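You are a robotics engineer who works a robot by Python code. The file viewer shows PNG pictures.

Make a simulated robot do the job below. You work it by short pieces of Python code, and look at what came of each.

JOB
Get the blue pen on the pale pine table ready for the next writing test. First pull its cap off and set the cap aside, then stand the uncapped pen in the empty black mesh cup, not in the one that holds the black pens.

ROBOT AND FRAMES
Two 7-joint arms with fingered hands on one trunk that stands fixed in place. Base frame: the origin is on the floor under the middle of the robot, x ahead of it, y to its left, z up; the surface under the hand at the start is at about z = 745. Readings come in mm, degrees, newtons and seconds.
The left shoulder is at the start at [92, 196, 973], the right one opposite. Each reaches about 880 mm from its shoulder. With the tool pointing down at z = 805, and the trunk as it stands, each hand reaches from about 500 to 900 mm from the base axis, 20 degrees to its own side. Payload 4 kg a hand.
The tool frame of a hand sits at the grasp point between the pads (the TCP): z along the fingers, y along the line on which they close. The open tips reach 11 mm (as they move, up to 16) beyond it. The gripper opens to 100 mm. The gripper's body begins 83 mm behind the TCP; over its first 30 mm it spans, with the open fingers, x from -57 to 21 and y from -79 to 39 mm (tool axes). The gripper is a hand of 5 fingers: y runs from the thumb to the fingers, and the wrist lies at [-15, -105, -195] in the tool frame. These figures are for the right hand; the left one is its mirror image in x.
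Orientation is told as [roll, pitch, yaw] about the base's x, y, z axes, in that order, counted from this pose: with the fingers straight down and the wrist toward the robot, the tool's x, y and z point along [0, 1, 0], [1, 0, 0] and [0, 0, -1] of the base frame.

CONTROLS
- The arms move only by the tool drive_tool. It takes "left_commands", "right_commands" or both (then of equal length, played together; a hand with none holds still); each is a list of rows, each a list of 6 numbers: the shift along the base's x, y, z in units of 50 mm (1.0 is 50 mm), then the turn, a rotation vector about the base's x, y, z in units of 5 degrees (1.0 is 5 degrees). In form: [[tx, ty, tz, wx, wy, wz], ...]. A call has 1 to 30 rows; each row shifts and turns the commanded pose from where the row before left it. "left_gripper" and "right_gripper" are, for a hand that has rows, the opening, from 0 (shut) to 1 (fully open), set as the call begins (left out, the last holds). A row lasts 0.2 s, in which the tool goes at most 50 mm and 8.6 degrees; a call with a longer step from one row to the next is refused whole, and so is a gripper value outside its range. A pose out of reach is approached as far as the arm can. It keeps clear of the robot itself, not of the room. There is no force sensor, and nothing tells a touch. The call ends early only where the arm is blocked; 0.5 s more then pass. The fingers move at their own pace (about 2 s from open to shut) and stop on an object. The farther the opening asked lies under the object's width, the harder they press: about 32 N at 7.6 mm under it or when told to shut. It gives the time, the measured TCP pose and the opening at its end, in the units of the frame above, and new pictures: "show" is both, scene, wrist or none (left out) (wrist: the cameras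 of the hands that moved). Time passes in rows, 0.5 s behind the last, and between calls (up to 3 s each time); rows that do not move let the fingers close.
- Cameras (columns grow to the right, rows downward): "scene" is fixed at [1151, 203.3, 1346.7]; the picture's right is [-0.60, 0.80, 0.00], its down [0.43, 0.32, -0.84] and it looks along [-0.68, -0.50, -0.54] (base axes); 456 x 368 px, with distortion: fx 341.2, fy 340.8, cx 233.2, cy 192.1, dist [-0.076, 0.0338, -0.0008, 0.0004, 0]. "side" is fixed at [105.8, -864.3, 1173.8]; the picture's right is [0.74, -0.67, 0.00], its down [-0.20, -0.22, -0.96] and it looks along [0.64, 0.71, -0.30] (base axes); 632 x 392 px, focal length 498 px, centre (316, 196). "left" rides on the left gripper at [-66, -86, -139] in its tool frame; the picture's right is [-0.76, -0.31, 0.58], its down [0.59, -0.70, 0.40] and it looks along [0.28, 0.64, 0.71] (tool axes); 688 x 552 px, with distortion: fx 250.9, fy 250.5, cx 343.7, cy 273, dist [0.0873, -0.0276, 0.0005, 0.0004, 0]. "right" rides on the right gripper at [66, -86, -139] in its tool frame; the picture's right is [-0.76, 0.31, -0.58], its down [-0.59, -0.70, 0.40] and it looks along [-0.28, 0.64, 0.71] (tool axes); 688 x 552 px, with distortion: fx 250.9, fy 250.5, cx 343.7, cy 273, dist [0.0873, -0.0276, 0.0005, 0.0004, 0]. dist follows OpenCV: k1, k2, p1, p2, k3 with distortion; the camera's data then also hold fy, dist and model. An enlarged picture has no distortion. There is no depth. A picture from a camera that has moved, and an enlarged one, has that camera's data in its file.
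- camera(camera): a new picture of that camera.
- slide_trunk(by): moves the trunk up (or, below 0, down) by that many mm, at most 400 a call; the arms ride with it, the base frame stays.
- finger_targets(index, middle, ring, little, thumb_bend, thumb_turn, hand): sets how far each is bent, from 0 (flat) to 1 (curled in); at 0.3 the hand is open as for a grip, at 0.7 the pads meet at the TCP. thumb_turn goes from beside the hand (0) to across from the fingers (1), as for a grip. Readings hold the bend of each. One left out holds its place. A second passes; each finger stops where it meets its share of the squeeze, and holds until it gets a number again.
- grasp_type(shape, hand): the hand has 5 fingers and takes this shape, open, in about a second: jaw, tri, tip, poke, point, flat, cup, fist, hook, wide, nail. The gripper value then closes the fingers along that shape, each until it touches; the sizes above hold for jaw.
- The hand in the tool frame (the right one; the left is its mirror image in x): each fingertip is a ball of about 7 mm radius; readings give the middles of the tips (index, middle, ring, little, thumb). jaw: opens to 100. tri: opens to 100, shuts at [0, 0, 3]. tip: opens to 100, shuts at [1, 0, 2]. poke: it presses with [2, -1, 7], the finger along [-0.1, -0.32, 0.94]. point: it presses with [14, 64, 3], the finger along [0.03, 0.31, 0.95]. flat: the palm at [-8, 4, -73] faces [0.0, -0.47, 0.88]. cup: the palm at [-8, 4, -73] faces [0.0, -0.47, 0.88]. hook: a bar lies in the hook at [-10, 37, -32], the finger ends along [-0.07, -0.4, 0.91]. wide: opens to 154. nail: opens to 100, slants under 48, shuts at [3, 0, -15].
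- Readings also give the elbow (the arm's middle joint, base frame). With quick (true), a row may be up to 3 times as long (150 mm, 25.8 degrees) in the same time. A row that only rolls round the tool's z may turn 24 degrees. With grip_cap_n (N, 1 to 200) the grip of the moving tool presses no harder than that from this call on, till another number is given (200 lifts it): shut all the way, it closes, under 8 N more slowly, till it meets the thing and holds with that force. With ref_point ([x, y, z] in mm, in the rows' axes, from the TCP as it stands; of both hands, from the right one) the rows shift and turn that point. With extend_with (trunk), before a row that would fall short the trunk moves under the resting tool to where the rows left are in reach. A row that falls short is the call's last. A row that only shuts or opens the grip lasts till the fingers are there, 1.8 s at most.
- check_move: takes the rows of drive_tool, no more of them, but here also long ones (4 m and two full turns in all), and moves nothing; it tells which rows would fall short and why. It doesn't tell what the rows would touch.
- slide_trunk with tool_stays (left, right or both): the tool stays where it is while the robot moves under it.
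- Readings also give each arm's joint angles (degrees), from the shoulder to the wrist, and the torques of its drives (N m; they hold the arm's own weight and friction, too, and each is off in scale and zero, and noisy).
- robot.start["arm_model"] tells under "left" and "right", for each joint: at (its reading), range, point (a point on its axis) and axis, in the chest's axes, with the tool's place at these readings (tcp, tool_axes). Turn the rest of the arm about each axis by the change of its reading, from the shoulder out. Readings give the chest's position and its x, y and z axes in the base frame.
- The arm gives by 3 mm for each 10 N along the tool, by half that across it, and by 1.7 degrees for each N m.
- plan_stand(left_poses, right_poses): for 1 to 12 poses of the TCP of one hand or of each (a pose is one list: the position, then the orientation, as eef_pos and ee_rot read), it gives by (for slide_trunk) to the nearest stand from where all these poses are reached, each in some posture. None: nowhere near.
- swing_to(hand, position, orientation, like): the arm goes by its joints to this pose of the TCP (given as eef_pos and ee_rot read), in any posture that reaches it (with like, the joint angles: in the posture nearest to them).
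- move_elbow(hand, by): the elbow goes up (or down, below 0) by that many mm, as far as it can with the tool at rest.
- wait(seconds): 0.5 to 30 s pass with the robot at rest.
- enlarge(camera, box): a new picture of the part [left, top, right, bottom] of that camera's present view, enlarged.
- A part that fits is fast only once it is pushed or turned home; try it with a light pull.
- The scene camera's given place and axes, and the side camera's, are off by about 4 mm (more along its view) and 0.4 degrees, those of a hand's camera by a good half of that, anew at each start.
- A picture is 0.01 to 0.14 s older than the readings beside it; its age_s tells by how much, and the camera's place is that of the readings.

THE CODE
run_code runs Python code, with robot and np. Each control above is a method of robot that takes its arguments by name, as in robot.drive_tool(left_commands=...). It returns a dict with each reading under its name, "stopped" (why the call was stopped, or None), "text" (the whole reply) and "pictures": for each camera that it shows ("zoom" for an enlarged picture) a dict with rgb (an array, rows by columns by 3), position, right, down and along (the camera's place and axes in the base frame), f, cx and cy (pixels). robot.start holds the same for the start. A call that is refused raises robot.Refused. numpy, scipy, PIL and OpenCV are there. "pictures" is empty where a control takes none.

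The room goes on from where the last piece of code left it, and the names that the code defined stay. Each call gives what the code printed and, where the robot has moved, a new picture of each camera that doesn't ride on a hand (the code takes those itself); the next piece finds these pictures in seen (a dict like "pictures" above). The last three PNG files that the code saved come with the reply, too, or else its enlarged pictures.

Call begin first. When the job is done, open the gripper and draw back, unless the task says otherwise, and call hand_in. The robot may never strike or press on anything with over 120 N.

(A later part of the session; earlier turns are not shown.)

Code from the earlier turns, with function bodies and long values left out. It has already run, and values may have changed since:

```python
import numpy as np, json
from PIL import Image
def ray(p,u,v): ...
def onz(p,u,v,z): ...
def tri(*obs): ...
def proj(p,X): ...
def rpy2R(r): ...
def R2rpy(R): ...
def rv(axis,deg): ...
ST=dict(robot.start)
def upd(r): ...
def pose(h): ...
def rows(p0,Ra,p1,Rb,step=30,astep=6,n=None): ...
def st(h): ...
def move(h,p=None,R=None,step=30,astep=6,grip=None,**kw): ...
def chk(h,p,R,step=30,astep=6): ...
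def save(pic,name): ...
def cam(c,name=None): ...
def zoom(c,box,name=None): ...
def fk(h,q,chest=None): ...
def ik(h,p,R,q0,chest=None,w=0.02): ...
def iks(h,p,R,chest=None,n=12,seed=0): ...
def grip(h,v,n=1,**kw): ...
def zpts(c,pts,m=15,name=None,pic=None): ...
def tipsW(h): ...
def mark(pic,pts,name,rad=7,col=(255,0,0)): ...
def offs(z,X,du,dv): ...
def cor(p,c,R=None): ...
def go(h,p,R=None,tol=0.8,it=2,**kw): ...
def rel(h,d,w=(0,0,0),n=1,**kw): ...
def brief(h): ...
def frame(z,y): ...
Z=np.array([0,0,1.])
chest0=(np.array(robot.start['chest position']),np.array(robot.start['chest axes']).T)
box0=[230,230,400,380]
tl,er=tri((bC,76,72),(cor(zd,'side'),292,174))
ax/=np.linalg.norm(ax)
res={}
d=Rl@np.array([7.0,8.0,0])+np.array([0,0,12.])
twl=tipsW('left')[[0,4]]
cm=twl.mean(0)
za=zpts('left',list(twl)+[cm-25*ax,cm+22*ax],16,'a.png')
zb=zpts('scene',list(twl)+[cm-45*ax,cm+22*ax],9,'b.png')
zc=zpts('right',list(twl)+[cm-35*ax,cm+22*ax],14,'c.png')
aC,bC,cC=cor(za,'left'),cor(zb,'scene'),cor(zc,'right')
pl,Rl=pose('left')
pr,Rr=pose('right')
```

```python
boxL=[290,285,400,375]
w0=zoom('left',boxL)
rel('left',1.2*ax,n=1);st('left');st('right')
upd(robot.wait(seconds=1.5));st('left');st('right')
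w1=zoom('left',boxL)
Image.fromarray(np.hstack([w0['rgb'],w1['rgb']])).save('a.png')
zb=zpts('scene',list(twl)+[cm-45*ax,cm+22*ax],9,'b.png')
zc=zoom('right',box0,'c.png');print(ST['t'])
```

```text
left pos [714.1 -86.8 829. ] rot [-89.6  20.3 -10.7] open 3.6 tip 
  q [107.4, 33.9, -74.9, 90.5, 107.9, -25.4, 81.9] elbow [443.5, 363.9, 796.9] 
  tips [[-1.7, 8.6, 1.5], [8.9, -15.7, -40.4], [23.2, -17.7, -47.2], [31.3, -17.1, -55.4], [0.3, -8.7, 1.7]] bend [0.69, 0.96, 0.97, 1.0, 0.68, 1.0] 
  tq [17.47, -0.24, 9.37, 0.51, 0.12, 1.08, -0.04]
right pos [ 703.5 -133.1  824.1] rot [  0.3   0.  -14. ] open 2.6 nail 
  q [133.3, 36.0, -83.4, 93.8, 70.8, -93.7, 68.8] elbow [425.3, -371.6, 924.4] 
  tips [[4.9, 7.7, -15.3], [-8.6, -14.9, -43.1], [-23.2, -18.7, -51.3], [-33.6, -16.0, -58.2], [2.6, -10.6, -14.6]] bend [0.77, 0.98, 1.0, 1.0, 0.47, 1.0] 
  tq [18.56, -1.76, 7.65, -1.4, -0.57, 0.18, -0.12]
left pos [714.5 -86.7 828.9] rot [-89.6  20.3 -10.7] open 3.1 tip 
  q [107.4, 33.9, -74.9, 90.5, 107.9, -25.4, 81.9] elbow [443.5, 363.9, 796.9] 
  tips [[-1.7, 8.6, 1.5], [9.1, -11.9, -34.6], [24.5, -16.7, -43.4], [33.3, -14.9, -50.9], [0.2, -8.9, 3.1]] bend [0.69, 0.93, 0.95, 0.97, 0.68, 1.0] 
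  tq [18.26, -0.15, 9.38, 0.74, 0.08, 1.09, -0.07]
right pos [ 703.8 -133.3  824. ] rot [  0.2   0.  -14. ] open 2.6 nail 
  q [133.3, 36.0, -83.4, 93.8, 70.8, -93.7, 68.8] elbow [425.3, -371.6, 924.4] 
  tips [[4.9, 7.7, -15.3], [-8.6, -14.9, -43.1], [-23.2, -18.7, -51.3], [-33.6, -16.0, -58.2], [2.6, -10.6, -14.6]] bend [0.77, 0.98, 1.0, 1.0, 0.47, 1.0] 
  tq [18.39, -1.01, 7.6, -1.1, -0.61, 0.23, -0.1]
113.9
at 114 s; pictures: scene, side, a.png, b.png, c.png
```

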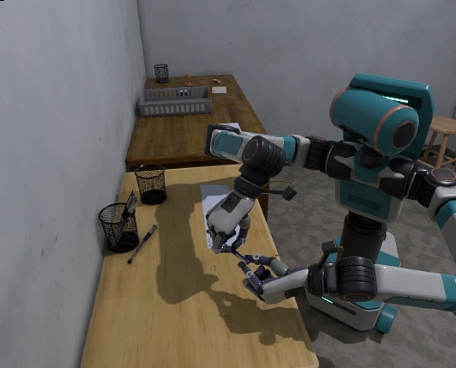

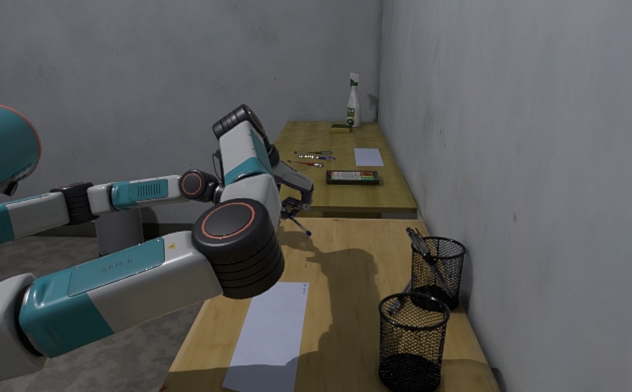

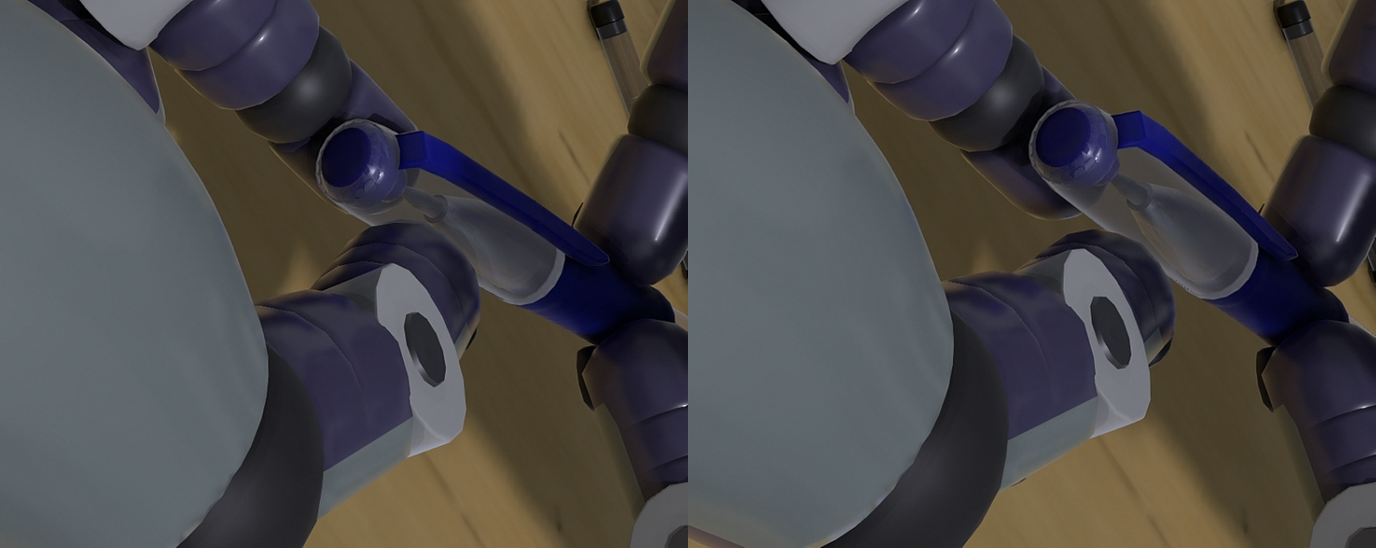

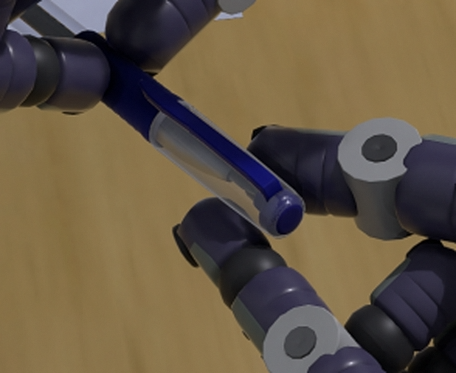

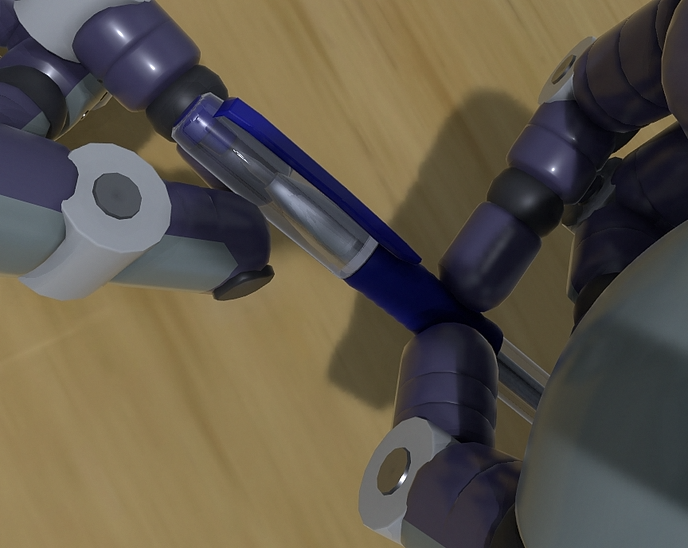

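```python
grip('left',0.27);st('left');st('right')
twl=tipsW('left')[[0,4]];cm=twl.mean(0)
za=zpts('left',list(twl)+[cm-25*ax,cm+22*ax],16,'a.png')
zb=zpts('scene',list(twl)+[cm-45*ax,cm+22*ax],9,'b.png')
zc=zpts('right',list(twl)+[cm-45*ax,cm+22*ax],14,'c.png');print(ST['t'])
for z,c,n in((za,'left','a.png'),(zb,'scene','b.png'),(zc,'right','c.png')): mark(cor(z,c),twl,n)
```

```text
left pos [714.2 -86.  829.2] rot [-89.6  20.3 -10.7] open 31.6 tip 
  q [107.4, 33.8, -74.7, 90.3, 108.0, -25.6, 81.7] elbow [444.3, 361.7, 796.7] 
  tips [[0.2, 20.3, 3.1], [9.5, -11.9, -32.0], [23.9, -15.9, -40.3], [32.5, -15.9, -49.0], [0.5, -22.4, 2.7]] bend [0.59, 0.91, 0.93, 0.96, 0.59, 1.0] 
  tq [18.64, 0.03, 8.84, 1.58, 0.09, 1.04, 0.07]
right pos [ 703.4 -132.8  824. ] rot [  0.2   0.  -14. ] open 2.6 nail 
  q [133.2, 36.0, -83.4, 93.8, 70.7, -93.8, 68.8] elbow [425.3, -371.6, 924.4] 
  tips [[4.9, 7.7, -15.3], [-8.6, -14.9, -43.1], [-23.2, -18.7, -51.3], [-33.6, -16.0, -58.2], [2.6, -10.6, -14.6]] bend [0.77, 0.98, 1.0, 1.0, 0.47, 1.0] 
  tq [18.96, -1.26, 8.08, -1.11, -0.63, 0.14, -0.03]
115.0
at 115 s; pictures: scene, side, a.png, b.png, c.png
```

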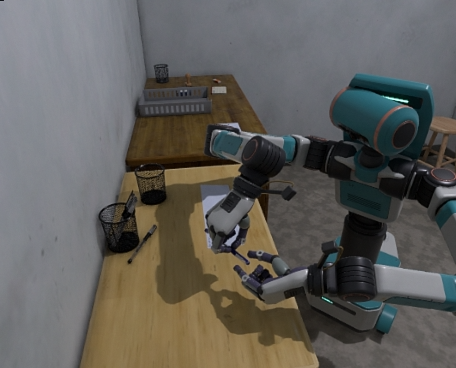

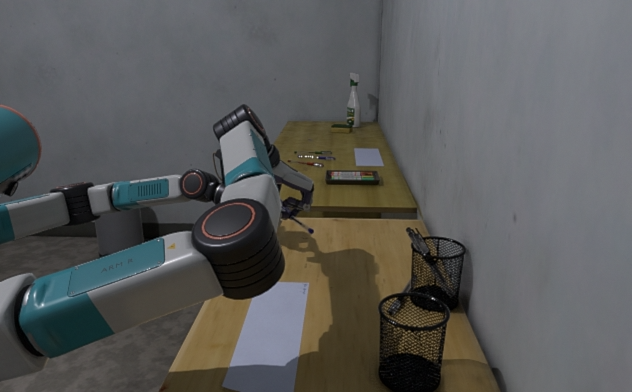

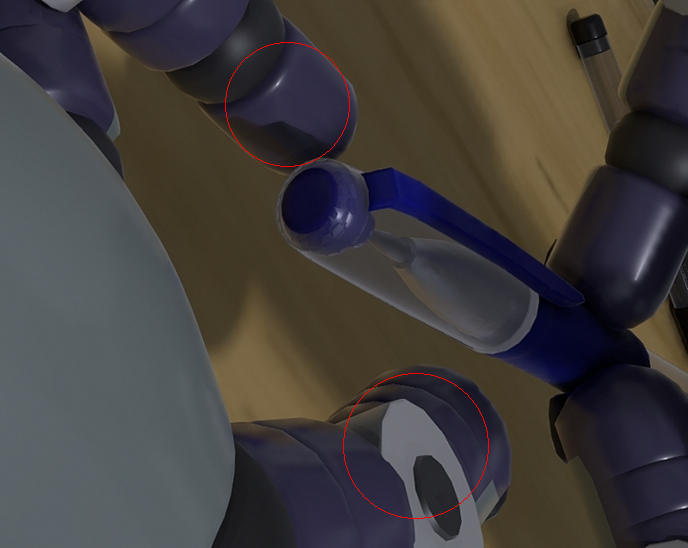

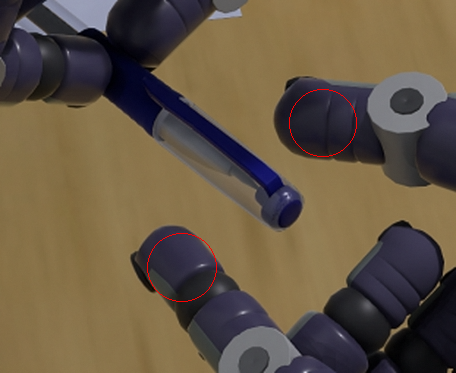

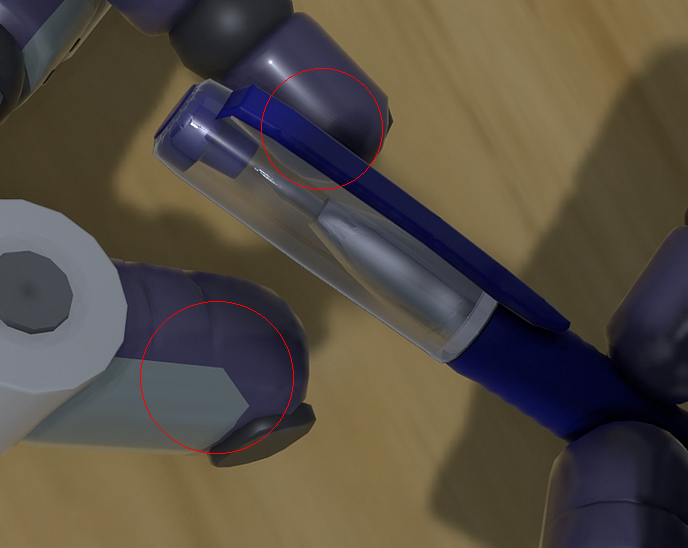

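```python
aC,bC,cC=cor(za,'left'),cor(zb,'scene'),cor(zc,'right')
pl,Rl=pose('left');pr,Rr=pose('right')
for k,ob in dict(index=[(aC,297,110),(bC,173,259),(cC,330,110)],thumb=[(aC,427,449),(bC,314,118),(cC,222,362)],end=[(aC,308,201),(bC,290,213),(cC,174,112)],mouth=[(aC,497,308),(bC,166,124),(cC,472,327)]).items():
    x,e=tri(*ob);res[k]=x;print(k,x,Rl.T@(x-pl),Rr.T@(x-pr),e,'pairs',[Rl.T@(tri(ob[i],ob[j])[0]-pl) for i,j in((0,1),(0,2),(1,2))])
```

```text
index [732.8 -93.2 823.5] [-1.5 20.4  3.6] [45.5 18.9  0.6] [1.5, 1.1, 1.4] pairs [array([ 0.2, 20.4,  5.6]), array([-2. , 19. ,  2.3]), array([-2.7, 20.8,  3.2])]
thumb [693.4 -85.4 837.4] [ -0.6 -22.1   3.3] [ 43.6 -21.1 -13.3] [1.0, 1.1, 1.1] pairs [array([  0.7, -22.2,   5.2]), array([ -1.2, -23.1,   2. ]), array([ -1.3, -21.6,   3. ])]
end [717.4 -74.7 835. ] [ -5.8  -1.1 -11.7] [ 59.8  -0.5 -10.8] [1.2, 1.4, 1.4] pairs [array([-4.3, -0.9, -9.7]), array([ -6.2,  -2.3, -13.1]), array([ -6.7,  -0.7, -12. ])]
mouth [ 709.2 -112.1  833.2] [-3.9 -1.4 26.6] [21.5  0.7 -9.1] [1.2, 1.1, 1.4] pairs [array([-3. , -1.4, 28.5]), array([-5.2, -3.6, 24.3]), array([-4. , -0.6, 26.2])]
at 115 s; pictures: none, as the robot has not moved
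```

```python
rel('left',Rl@np.array([-3.9,-1.0,4.0]),n=2);brief('left')
twl=tipsW('left')[[0,4]];cm=twl.mean(0)
za=zpts('left',list(twl)+[cm-25*ax,cm+22*ax],16,'a.png')
zb=zpts('scene',list(twl)+[cm-45*ax,cm+22*ax],9,'b.png')
zc=zpts('right',list(twl)+[cm-45*ax,cm+22*ax],14,'c.png');print(ST['t'])
```

```text
[713.6 -89.8 833.7] [-89.6  20.2 -10.7] 31.6 [18.66, 0.21, 9.05, 1.13, 0.06, 1.03, -0.03]
115.6
at 116 s; pictures: scene, side, a.png, b.png, c.png
```

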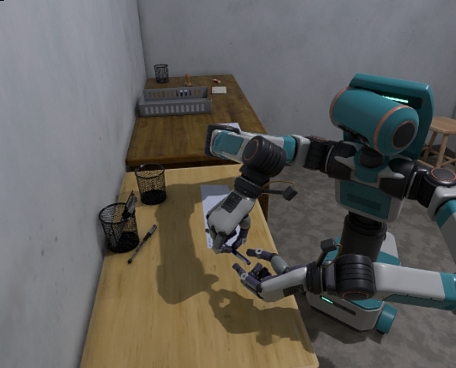

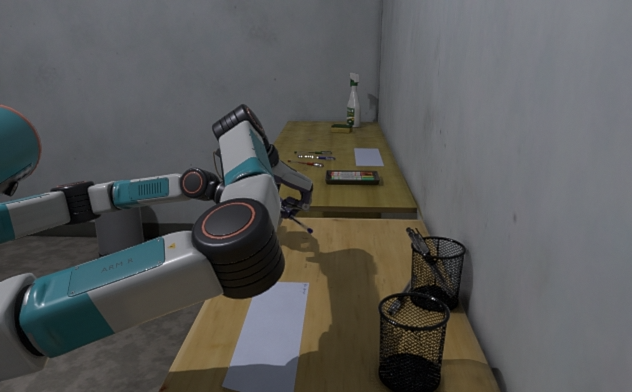

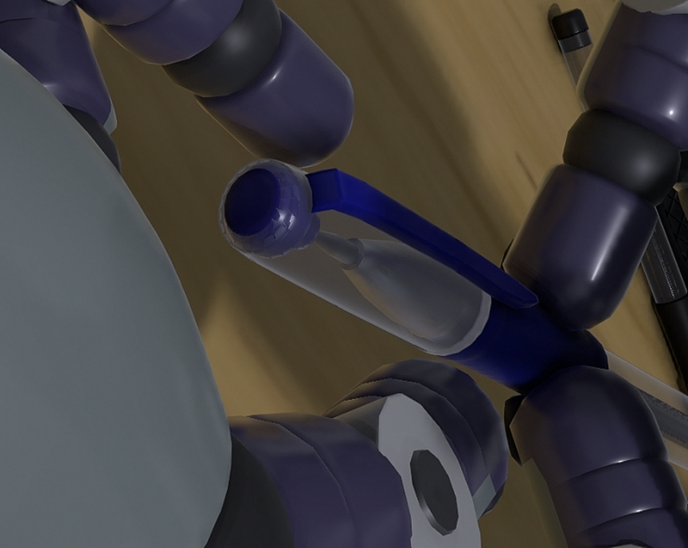

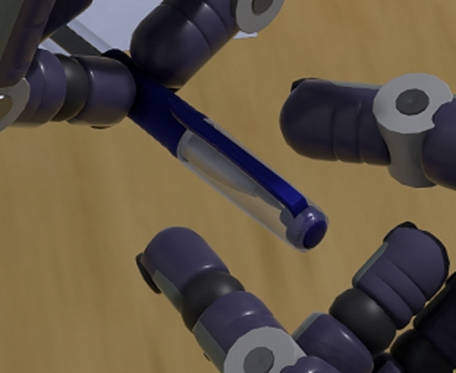

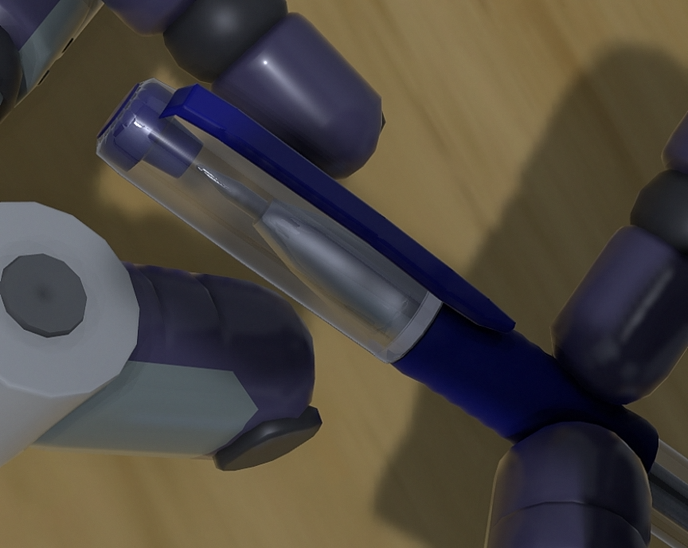

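```python
aC,bC,cC=cor(za,'left'),cor(zb,'scene'),cor(zc,'right')
pl,Rl=pose('left');L={}
for k,ob in dict(index=[(aC,293,106),(bC,176,261),(cC,322,116)],thumb=[(aC,423,443),(bC,319,119),(cC,228,365)],end=[(aC,251,202),(bC,314,234),(cC,118,113)],mouth=[(aC,448,309),(bC,190,144),(cC,416,327)]).items():
    x,e=tri(*ob);L[k]=Rl.T@(x-pl);print(k,L[k],e)
off=(L['end']+L['mouth'])/2-(L['index']+L['thumb'])/2;print(off)
if abs(off[0])<1.3:
    grip('left',0.0,grip_cap_n=8);st('left')
    w0=zoom('left',boxL)
    upd(robot.wait(seconds=1.5));st('left');st('right')
    w1=zoom('left',boxL)
    Image.fromarray(np.hstack([w0['rgb'],w1['rgb']])).save('a.png')
    zb=zpts('scene',list(twl)+[cm-45*ax,cm+22*ax],9,'b.png')
    zc=zoom('right',box0,'c.png');print(ST['t'])
```

```text
index [-0.6 21.1  3.6] [1.1, 0.5, 1.0]
thumb [ -0.4 -21.5   2.9] [0.9, 0.5, 0.7]
end [ -1.8  -0.5 -16.4] [0.8, 0.7, 0.8]
mouth [-0.1 -1.  21.5] [1.1, 0.7, 0.9]
[-0.5 -0.5 -0.7]
left pos [713.4 -90.3 833.7] rot [-89.6  20.3 -10.7] open 11.4 tip 
  q [108.1, 33.4, -75.0, 90.2, 107.4, -25.5, 82.9] elbow [446.2, 359.1, 801.2] 
  tips [[-1.1, 10.5, 1.7], [8.8, -14.6, -36.8], [22.7, -18.5, -45.3], [32.2, -18.2, -54.3], [0.2, -9.6, 2.1]] bend [0.68, 0.94, 0.96, 1.0, 0.67, 1.0] 
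  tq [18.11, 0.25, 9.41, 0.5, 0.19, 1.02, -0.09]
left pos [712.9 -89.1 833.6] rot [-89.6  20.3 -10.6] open 7.4 tip 
  q [108.1, 33.4, -75.0, 90.2, 107.4, -25.5, 82.9] elbow [443.9, 362.8, 800.1] 
  tips [[-1.6, 11.4, 2.8], [7.9, -15.0, -49.4], [22.9, -18.5, -54.8], [31.8, -16.5, -63.0], [0.2, -9.6, 2.1]] bend [0.67, 1.0, 1.0, 1.0, 0.67, 1.0] 
  tq [18.58, 0.26, 9.24, 0.53, 0.1, 0.97, -0.01]
right pos [ 704.6 -132.1  824.5] rot [  0.3   0.  -13.9] open 2.6 nail 
  q [133.2, 35.9, -83.3, 93.8, 70.7, -93.9, 68.8] elbow [425.5, -372.4, 926.7] 
  tips [[4.9, 7.7, -15.3], [-8.6, -14.9, -43.1], [-23.2, -18.7, -51.3], [-33.6, -16.0, -58.2], [2.6, -10.6, -14.6]] bend [0.77, 0.98, 1.0, 1.0, 0.47, 1.0] 
  tq [18.71, -1.29, 7.74, -1.05, -0.6, 0.18, -0.1]
119.8
at 120 s; pictures: scene, side, a.png, b.png, c.png
```

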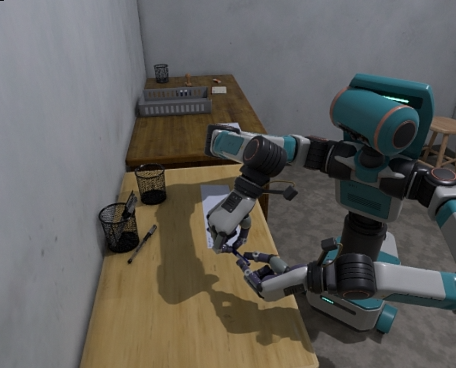

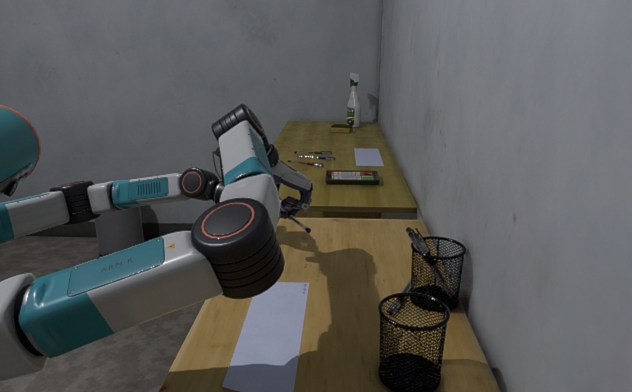

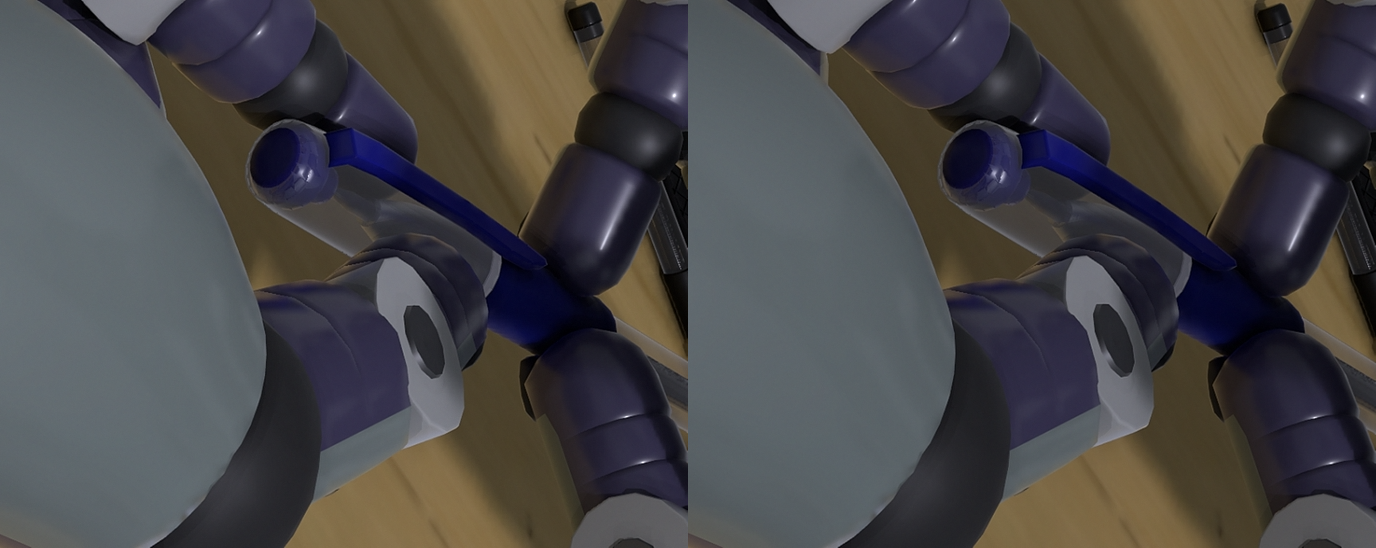

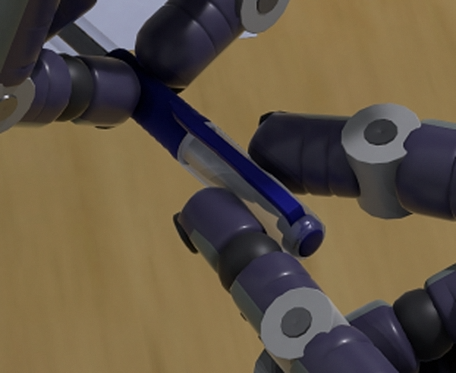

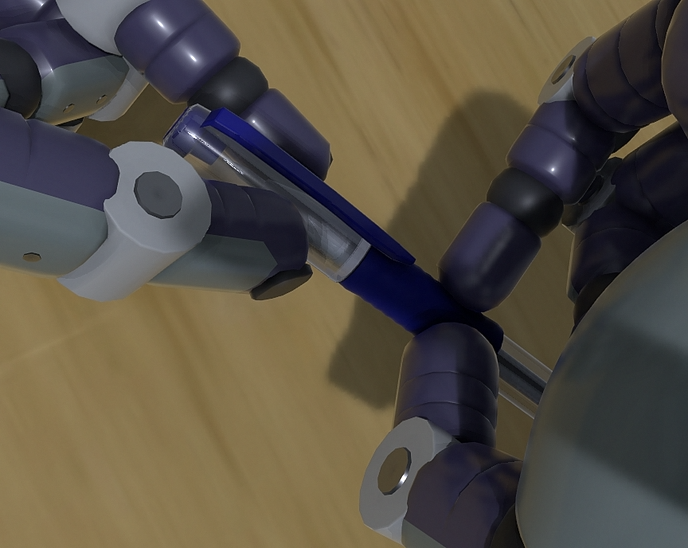

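```python
grip('left',0.0,n=4,grip_cap_n=16);st('left')
w0=zoom('left',boxL)
upd(robot.wait(seconds=1.5));st('left');brief('right')
w2=zoom('left',boxL)
Image.fromarray(np.hstack([w1['rgb'],w2['rgb']])).save('a.png')
zb=zpts('scene',list(twl)+[cm-45*ax,cm+22*ax],9,'b.png')
zc=zpts('side',[tl+[0,0,8],tl+130*ax+[0,0,12]],12,'c.png');print(ST['t'])
```

```text
left pos [714.5 -89.8 833.2] rot [-89.7  20.3 -10.9] open 3.3 tip 
  q [107.9, 33.3, -74.9, 90.1, 107.6, -25.6, 82.5] elbow [449.8, 362.0, 798.8] 
  tips [[-1.3, 9.7, 2.2], [7.9, -15.0, -49.4], [22.9, -18.5, -54.8], [32.1, -17.1, -62.1], [0.2, -9.9, 3.0]] bend [0.68, 1.0, 1.0, 1.0, 0.69, 1.0] 
  tq [17.51, -0.31, 9.39, 0.54, 0.09, 0.96, -0.04]
left pos [712.4 -92.4 832.5] rot [-89.7  20.4 -11. ] open 3.0 tip 
  q [107.9, 33.3, -74.9, 90.1, 107.6, -25.6, 82.5] elbow [446.5, 360.7, 799.9] 
  tips [[-1.3, 9.7, 2.2], [7.9, -15.0, -49.4], [22.9, -18.5, -54.8], [32.1, -17.1, -62.1], [0.2, -9.9, 3.0]] bend [0.68, 1.0, 1.0, 1.0, 0.69, 1.0] 
  tq [18.69, 1.01, 9.12, 0.35, 0.04, 1.0, -0.03]
[ 703.  -135.6  825.5] [  0.2  -0.1 -14.1] 2.6 [18.92, -1.44, 7.89, -1.16, -0.55, 0.03, -0.12]
122.2
at 122 s; pictures: scene, side, a.png, b.png, c.png
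```

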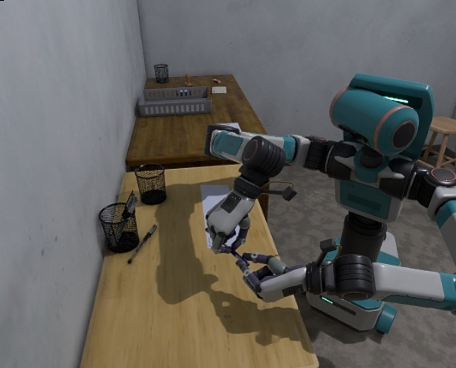

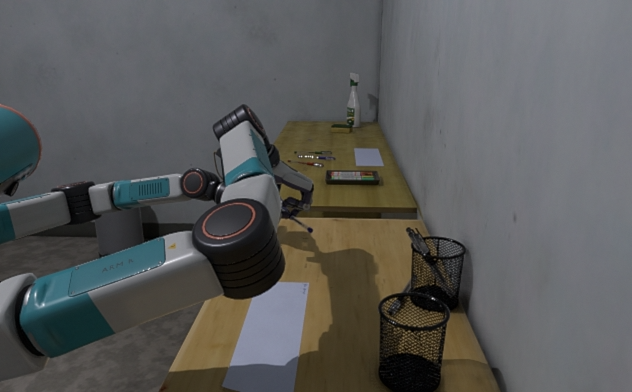

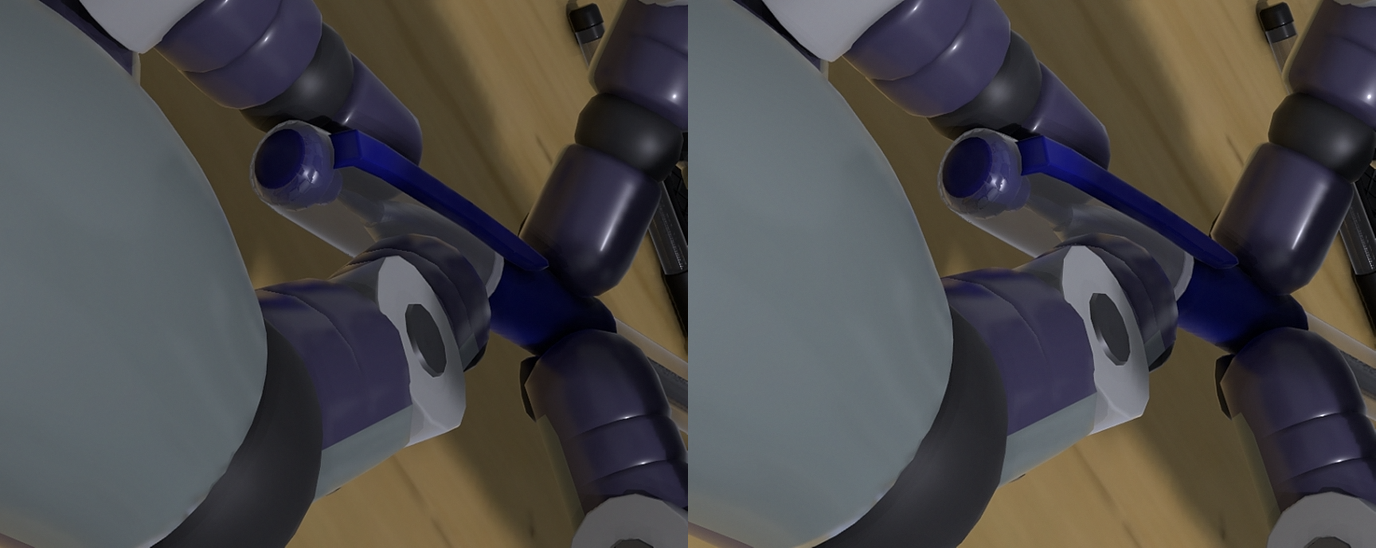

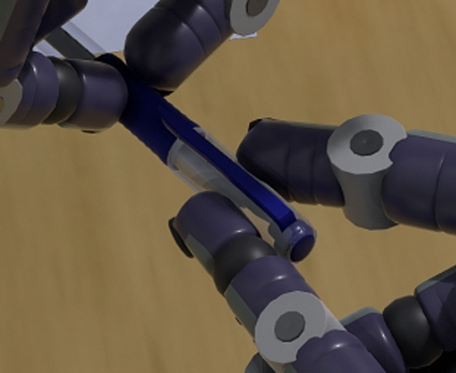

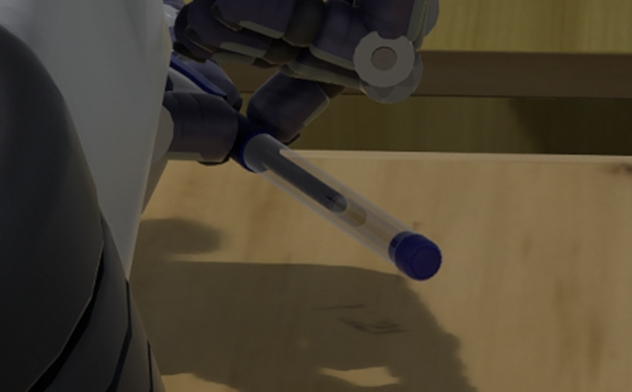

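```python
grip('right',0.28);st('right');st('left')
w3=zoom('left',boxL)
Image.fromarray(np.hstack([w2['rgb'],w3['rgb']])).save('a.png')
zb=zpts('scene',[tl+[0,0,-10],cm+22*ax],9,'b.png')
zc=zpts('side',[tl+[0,0,-10],tl+130*ax+[0,0,12]],12,'c.png');print(ST['t'])
```

```text
right pos [ 702.6 -133.2  824.9] rot [  0.2  -0.2 -14. ] open 27.9 nail 
  q [133.2, 36.2, -83.2, 94.1, 70.7, -93.9, 68.8] elbow [422.3, -373.7, 925.7] 
  tips [[1.7, 22.0, -12.5], [-9.8, -12.2, -33.4], [-23.8, -16.4, -40.7], [-33.1, -15.5, -49.0], [2.7, -21.7, -15.2]] bend [0.7, 0.91, 0.94, 0.96, 0.48, 1.0] 
  tq [18.49, -1.95, 7.91, -1.55, -0.69, 0.37, -0.1]
left pos [713.1 -90.2 834.5] rot [-89.6  20.4 -10.7] open 0.7 tip 
  q [108.1, 33.4, -75.0, 90.3, 107.3, -25.5, 83.0] elbow [446.3, 360.8, 800.4] 
  tips [[-2.2, 7.9, 1.7], [7.9, -15.0, -49.4], [22.9, -18.5, -54.8], [32.1, -17.1, -62.1], [-5.4, -9.9, 2.8]] bend [0.69, 1.0, 1.0, 1.0, 0.69, 1.0] 
  tq [18.84, -0.24, 8.26, 1.15, 0.06, 1.05, -0.03]
124.7
at 125 s; pictures: scene, side, a.png, b.png, c.png
```

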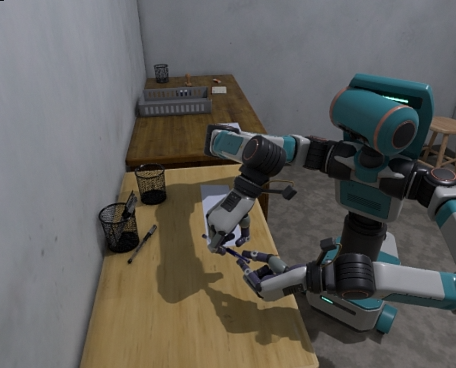

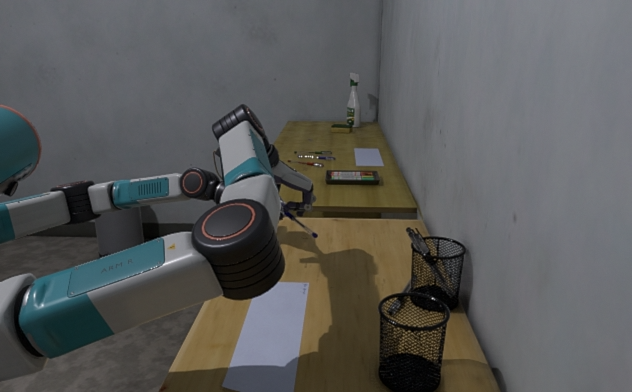

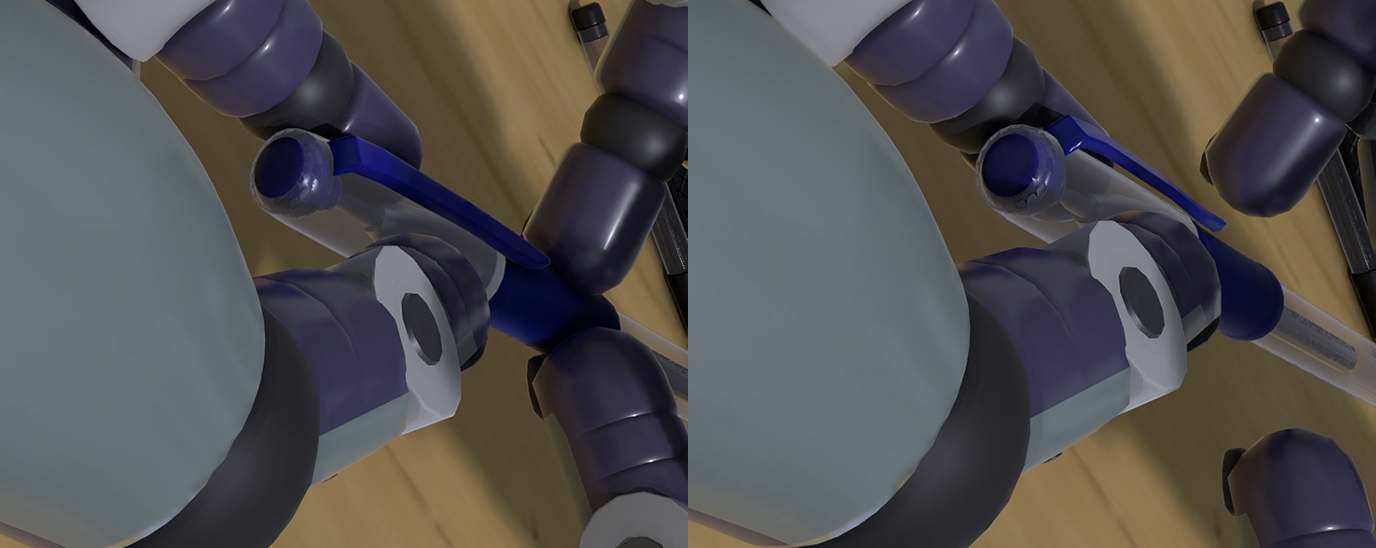

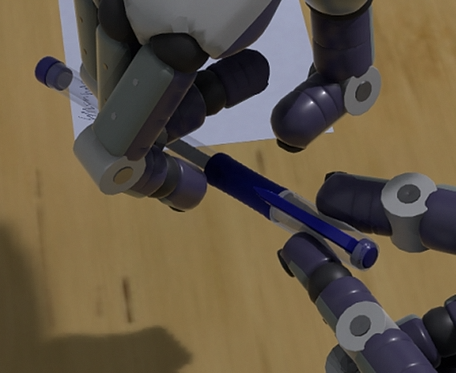

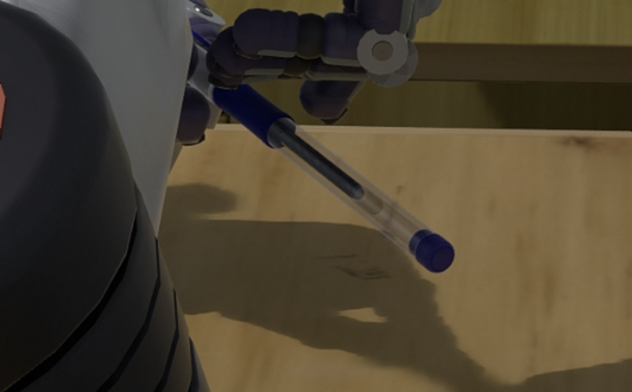

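```python
aC,bC,cC=cor(w3,'left'),cor(zb,'scene'),cor(zc,'side')
pl,Rl=pose('left');pr,Rr=pose('right')
for k,ob in dict(end=[(aC,323,167),(bC,366,254)],gb=[(aC,568,305),(bC,214,166),(cC,281,133)],tail=[(bC,45,68),(cC,436,254)]).items():
    x,e=tri(*ob);res[k]=x;print(k,x,Rl.T@(x-pl),Rr.T@(x-pr),e)
ax2=res['end']-res['tail'];print(np.linalg.norm(ax2));ax2/=np.linalg.norm(ax2);print(ax2*100)
z=zoom('right',box0,'a.png')
```

```text
end [716.8 -76.8 838.1] [ -3.7  -0.1 -13.9] [ 58.3   0.2 -13. ] [1.5, 1.5]
gb [ 706.6 -140.3  831.9] [ 1.   3.6 50.4] [-5.9  5.6 -7. ] [1.0, 0.9, 0.6]
tail [ 693.6 -220.7  823.1] [  8.    8.7 132. ] [-87.1  12.5   1.5] [1.0, 1.0]
146.61239282371673
[15.8 98.2 10.2]
at 125 s; pictures: a.png
```

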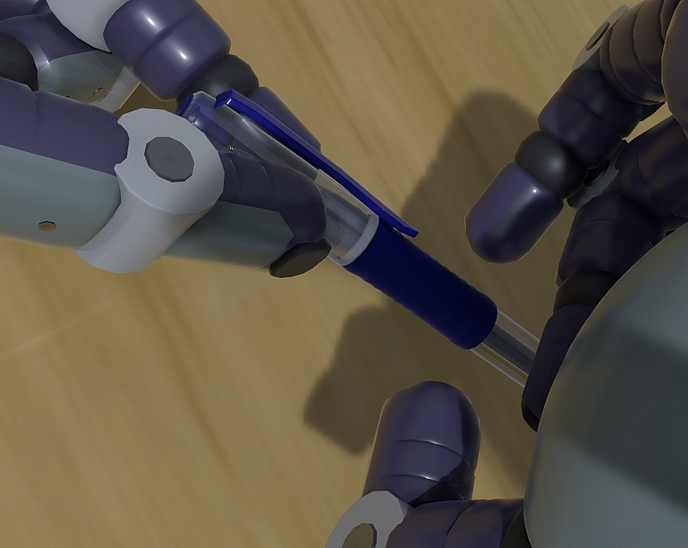

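```python
cup=np.array([581.5,-532,843.])
def Rcup(a,psi):
    y=np.array([np.cos(np.radians(psi)),np.sin(np.radians(psi)),0]);d=-Z;e=np.cross(d,y) # d=ca*x+sa*z ; e=ca*z-sa*x
    ca,sa=np.cos(np.radians(a)),np.sin(np.radians(a))
    return np.c_[ca*d-sa*e,y,sa*d+ca*e]
qn=np.array(ST['right_joint angles'])
for a in(0,30,45):
    for psi in(-60,-30,0,30):
        R=Rcup(a,psi)
        out=[]
        for zz in(870,990):
            q,e=ik('right',np.array([cup[0],cup[1],zz]),R,np.array([110,60,-80,90,70,-70,70.]),chest0)
            out.append((np.round(q),round(e,1),np.round(fk('right',q,chest0)[2][3]),np.round(fk('right',q,chest0)[2][5])))
        print(a,psi,np.linalg.det(R).round(1),R2rpy(R));print('   ',*out[0]);print('   ',*out[1])
```

```text
0 -60 1.0 [-90.   0. -60.]
    [ 114.   29. -141.   47.   54. -115.   28.] 0.0 [ 402. -346. 1002.] [ 698. -344.  885.]
    [ 127.   28. -147.   49.   55. -115.   18.] 3.3 [ 388. -343. 1073.] [ 699. -345. 1007.]
0 -30 1.0 [-90.   0. -30.]
    [ 122.   48. -133.   88.   27. -112.   31.] 0.0 [ 333. -437. 1029.] [ 588. -311.  885.]
    [ 135.   50. -131.   90.   27. -113.   17.] 0.0 [ 308. -443. 1080.] [ 588. -311. 1005.]
0 0 1.0 [-90.   0.   0.]
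    [ 110.   72. -112.  112.   -4.  -94.   16.] 0.0 [ 227. -514.  975.] [ 476. -337.  885.]
    [ 119.   74. -102.  114.    5.  -93.   -0.] 0.0 [ 214. -518. 1000.] [ 476. -337. 1005.]
0 30 1.0 [-90.   0.  30.]
    [ 93.  92. -95. 120. -19. -54.  18.] 0.0 [ 112. -541.  967.] [ 393. -416.  885.]
    [103.  94. -83. 122.   7. -52.  -6.] 0.0 [ 102. -541.  977.] [ 393. -416. 1005.]
30 -60 1.0 [-60.   0. -60.]
    [ 119.   43. -118.   61.   51. -115.   44.] 0.0 [ 358. -410. 1028.] [ 669. -360.  980.]
    [ 133.   38. -129.   56.   57. -115.   34.] 0.0 [ 351. -387. 1098.] [ 669. -360. 1100.]
30 -30 1.0 [-60.   0. -30.]
    [ 119.   60. -110.   93.   34. -105.   34.] 0.0 [ 287. -478. 1016.] [ 571. -340.  980.]
    [ 132.   57. -109.   89.   38. -109.   22.] 0.0 [ 283. -470. 1063.] [ 571. -340. 1100.]
30 0 1.0 [-60.   0.   0.]
    [110.  77. -96. 112.  25. -84.  17.] 0.0 [ 198. -525.  982.] [ 476. -371.  980.]
    [123.  74. -91. 107.  35. -90.   3.] 0.0 [ 208. -519. 1013.] [ 476. -371. 1100.]
30 30 1.0 [-60.   0.  30.]
    [101.  93. -86. 116.  34. -48.  -6.] 0.0 [ 106. -541.  975.] [ 410. -445.  980.]
    [114.  89. -78. 111.  53. -61. -23.] 0.0 [ 128. -539.  986.] [ 410. -445. 1100.]
45 -60 1.0 [-45.   0. -60.]
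    [ 118.   51. -107.   69.   49. -114.   51.] 0.0 [ 328. -443. 1024.] [ 639. -377. 1018.]
    [ 134.   45. -116.   61.   55. -115.   41.] 0.0 [ 327. -419. 1093.] [ 639. -377. 1138.]
45 -30 1.0 [-45.   0. -30.]
    [ 118.   65. -101.   94.   41. -101.   37.] 0.0 [ 262. -495. 1008.] [ 554. -369. 1018.]
    [ 130.   61.  -99.   87.   44. -106.   25.] 0.0 [ 268. -482. 1054.] [ 554. -369. 1138.]
45 0 1.0 [-45.   0.   0.]
    [111.  79. -90. 108.  40. -78.  16.] 0.0 [ 185. -528.  985.] [ 476. -405. 1018.]
    [124.  75. -86. 101.  48. -88.   3.] 0.0 [ 206. -519. 1017.] [ 476. -405. 1138.]
45 30 1.0 [-45.   0.  30.]
    [106.  91. -84. 108.  59. -51. -18.] 0.0 [ 118. -540.  977.] [ 427. -474. 1018.]
    [117.  85. -76. 102.  69. -68. -28.] 0.0 [ 150. -536.  995.] [ 427. -474. 1138.]
at 125 s; pictures: none, as the robot has not moved
```

```python
rel('right',[0,-10,22],n=2);st('left')
w4=zoom('left',boxL)
upd(robot.grasp_type(shape='tip',hand='right'));st('left')
w5=zoom('left',boxL)
Image.fromarray(np.hstack([w3['rgb'],w4['rgb'],w5['rgb']])).resize((1548,414)).save('a.png')
def Rpen(d,a):
    d=d/np.linalg.norm(d);y=np.cross(d,Z);y/=np.linalg.norm(y);e=np.cross(d,y)
    ca,sa=np.cos(np.radians(a)),np.sin(np.radians(a))
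    return np.c_[ca*d-sa*e,y,sa*d+ca*e]
RT=Rpen(ax2,35);print(R2rpy(RT))
gT=res['tail']+28*ax2
print(chk('right',gT,RT))
q,e=ik('right',gT,RT,np.array(ST['right_joint angles']));print(q,e,np.array(fk('right',q)[2])[[3,5]])
zc=zpts('side',[tl+[0,0,-10],tl+130*ax+[0,0,12]],12,'c.png');print(ST['t'])
```

```text
left pos [713.5 -89.5 834.4] rot [-89.6  20.4 -10.7] open 0.7 tip 
  q [107.7, 33.2, -74.9, 90.0, 107.4, -25.6, 82.6] elbow [446.3, 360.8, 800.4] 
  tips [[-2.2, 7.9, 1.7], [7.9, -15.0, -49.4], [22.9, -18.5, -54.8], [32.1, -17.1, -62.1], [0.9, -9.3, 3.1]] bend [0.69, 1.0, 1.0, 1.0, 0.69, 1.0] 
  tq [19.4, 0.15, 9.78, 1.31, 0.12, 0.98, -0.01]
left pos [715.  -92.2 834. ] rot [-89.5  20.2 -10.8] open 0.4 tip 
  q [107.7, 33.3, -74.9, 90.1, 107.4, -25.6, 82.6] elbow [444.8, 360.1, 799.3] 
  tips [[-2.2, 7.9, 1.7], [7.9, -15.0, -49.4], [22.9, -18.5, -54.8], [32.1, -17.1, -62.1], [0.9, -9.3, 3.1]] bend [0.69, 1.0, 1.0, 1.0, 0.69, 1.0] 
  tq [17.7, 0.27, 9.53, 1.36, 0.15, 0.99, -0.03]
[40.9  0.  -9.2]
every row is in reach
right fingertips at the last pose, as now bent (base frame): [[754.0, -201.0, 828.0], [684.0, -219.0, 846.0], [676.0, -235.0, 842.0], [675.0, -247.0, 842.0], [643.0, -180.0, 826.0]]
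[119.1  61.9 -72.8 101.8  87.6 -57.8  65.7] 0.010419759360234754 [[ 329.2 -486.4  852.5]
 [ 572.2 -313.5  963.6]]
127.2
at 127 s; pictures: scene, side, a.png, c.png
```

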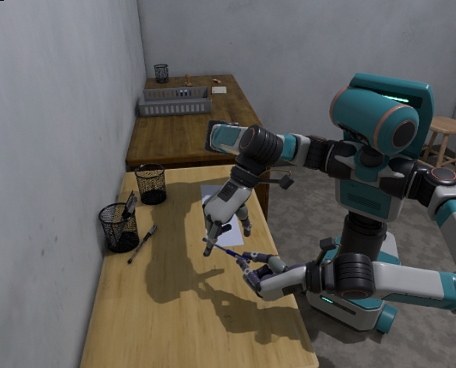

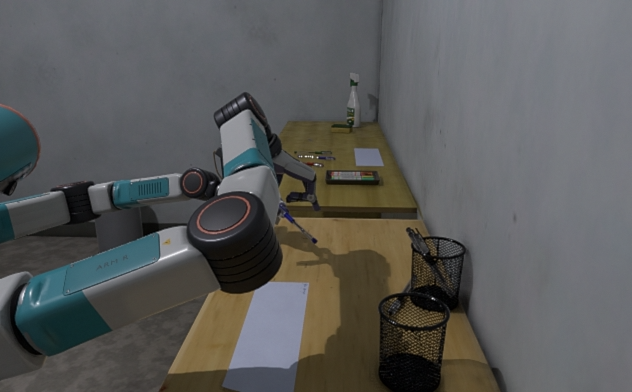

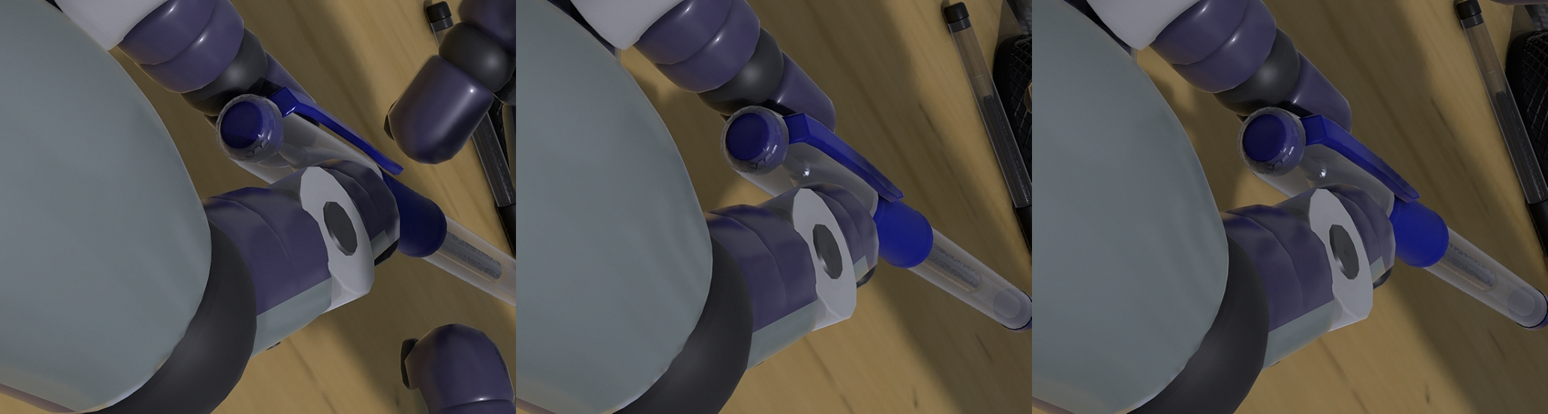

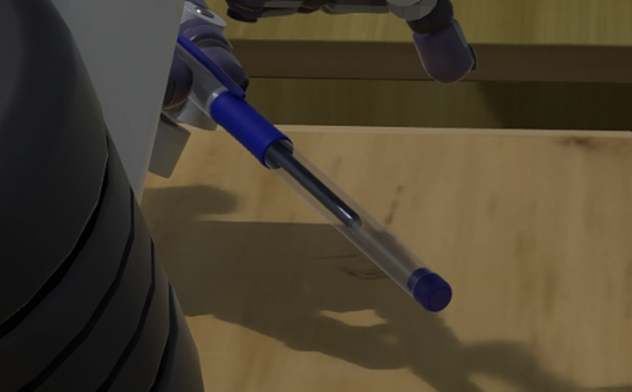

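```python
zb=zpts('scene',[tl+[0,0,-15],cm+22*ax],9,'b.png')
t_,e=tri((cor(zc,'side'),434,294),(cor(w5,'left'),(1530-1032)/0.75,311/0.75));print(t_,e)
gb_,e=tri((cor(zc,'side'),279,154),(cor(w5,'left'),(1425-1032)/0.75,243/0.75));print(gb_,e)
ce_=np.array([716.5,-76.5,837.])
ax2=ce_-t_;print(np.linalg.norm(ax2));ax2/=np.linalg.norm(ax2);print(ax2*100)
```

```text
[ 693.8 -218.   810.8] [0.2, 0.2]
[ 705.3 -140.1  826.4] [0.2, 0.2]
145.7173958141049
[15.6 97.1 18. ]
at 127 s; pictures: b.png
```

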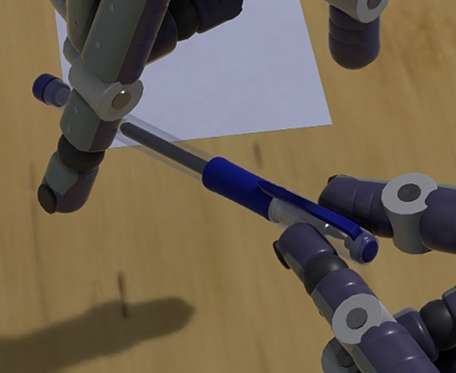

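```python
t_,e=tri((cor(zc,'side'),434,294),(cor(zb,'scene'),43,86),(cor(w5,'left'),(1530-1032)/0.75,311/0.75));print(t_,e)
ax2=gb_-t_;ax2/=np.linalg.norm(ax2)
RT=Rpen(ax2,30);gT=t_+28*ax2-RT@np.array([0.5,0,2.5])
move('right',gT+np.array([0,0,26.]),RT,grip=0.32,astep=7);brief('right');st('left')
zc=zpts('side',[t_,t_+100*ax2],14,'a.png')
zb=zpts('scene',[t_,t_+100*ax2],12,'b.png')
za=zpts('left',[t_,t_+100*ax2,t_+[0,0,30]],14,'c.png');print(ST['t'],ST['right_elbow'])
print([proj(cor(z,c),t_) for z,c in((zc,'side'),(zb,'scene'),(za,'left'))])
```

```text
[ 693.6 -219.7  811.1] [0.9, 1.3, 1.0]
[ 698.6 -192.6  843.9] [41.2  0.  -8.2] 36.6 [15.55, -0.58, 8.35, -0.47, -0.18, 0.89, -0.08]
left pos [714.8 -89.3 833.3] rot [-89.6  20.4 -10.7] open 4.1 tip 
  q [107.6, 33.3, -74.8, 90.0, 107.4, -25.6, 82.5] elbow [449.3, 360.8, 802.1] 
  tips [[-3.4, 11.1, 2.9], [7.9, -15.0, -49.4], [22.9, -18.5, -54.8], [32.1, -17.1, -62.1], [-1.8, -6.7, 2.0]] bend [0.67, 1.0, 1.0, 1.0, 0.7, 1.0] 
  tq [18.31, 0.19, 9.53, 1.39, 0.17, 0.99, -0.03]
129.0 [333.8, -482.8, 849.9]
[array([406.2, 275.1]), array([ 98.1, 112.7]), array([364.3, 353.1])]
at 129 s; pictures: scene, side, a.png, b.png, c.png
```

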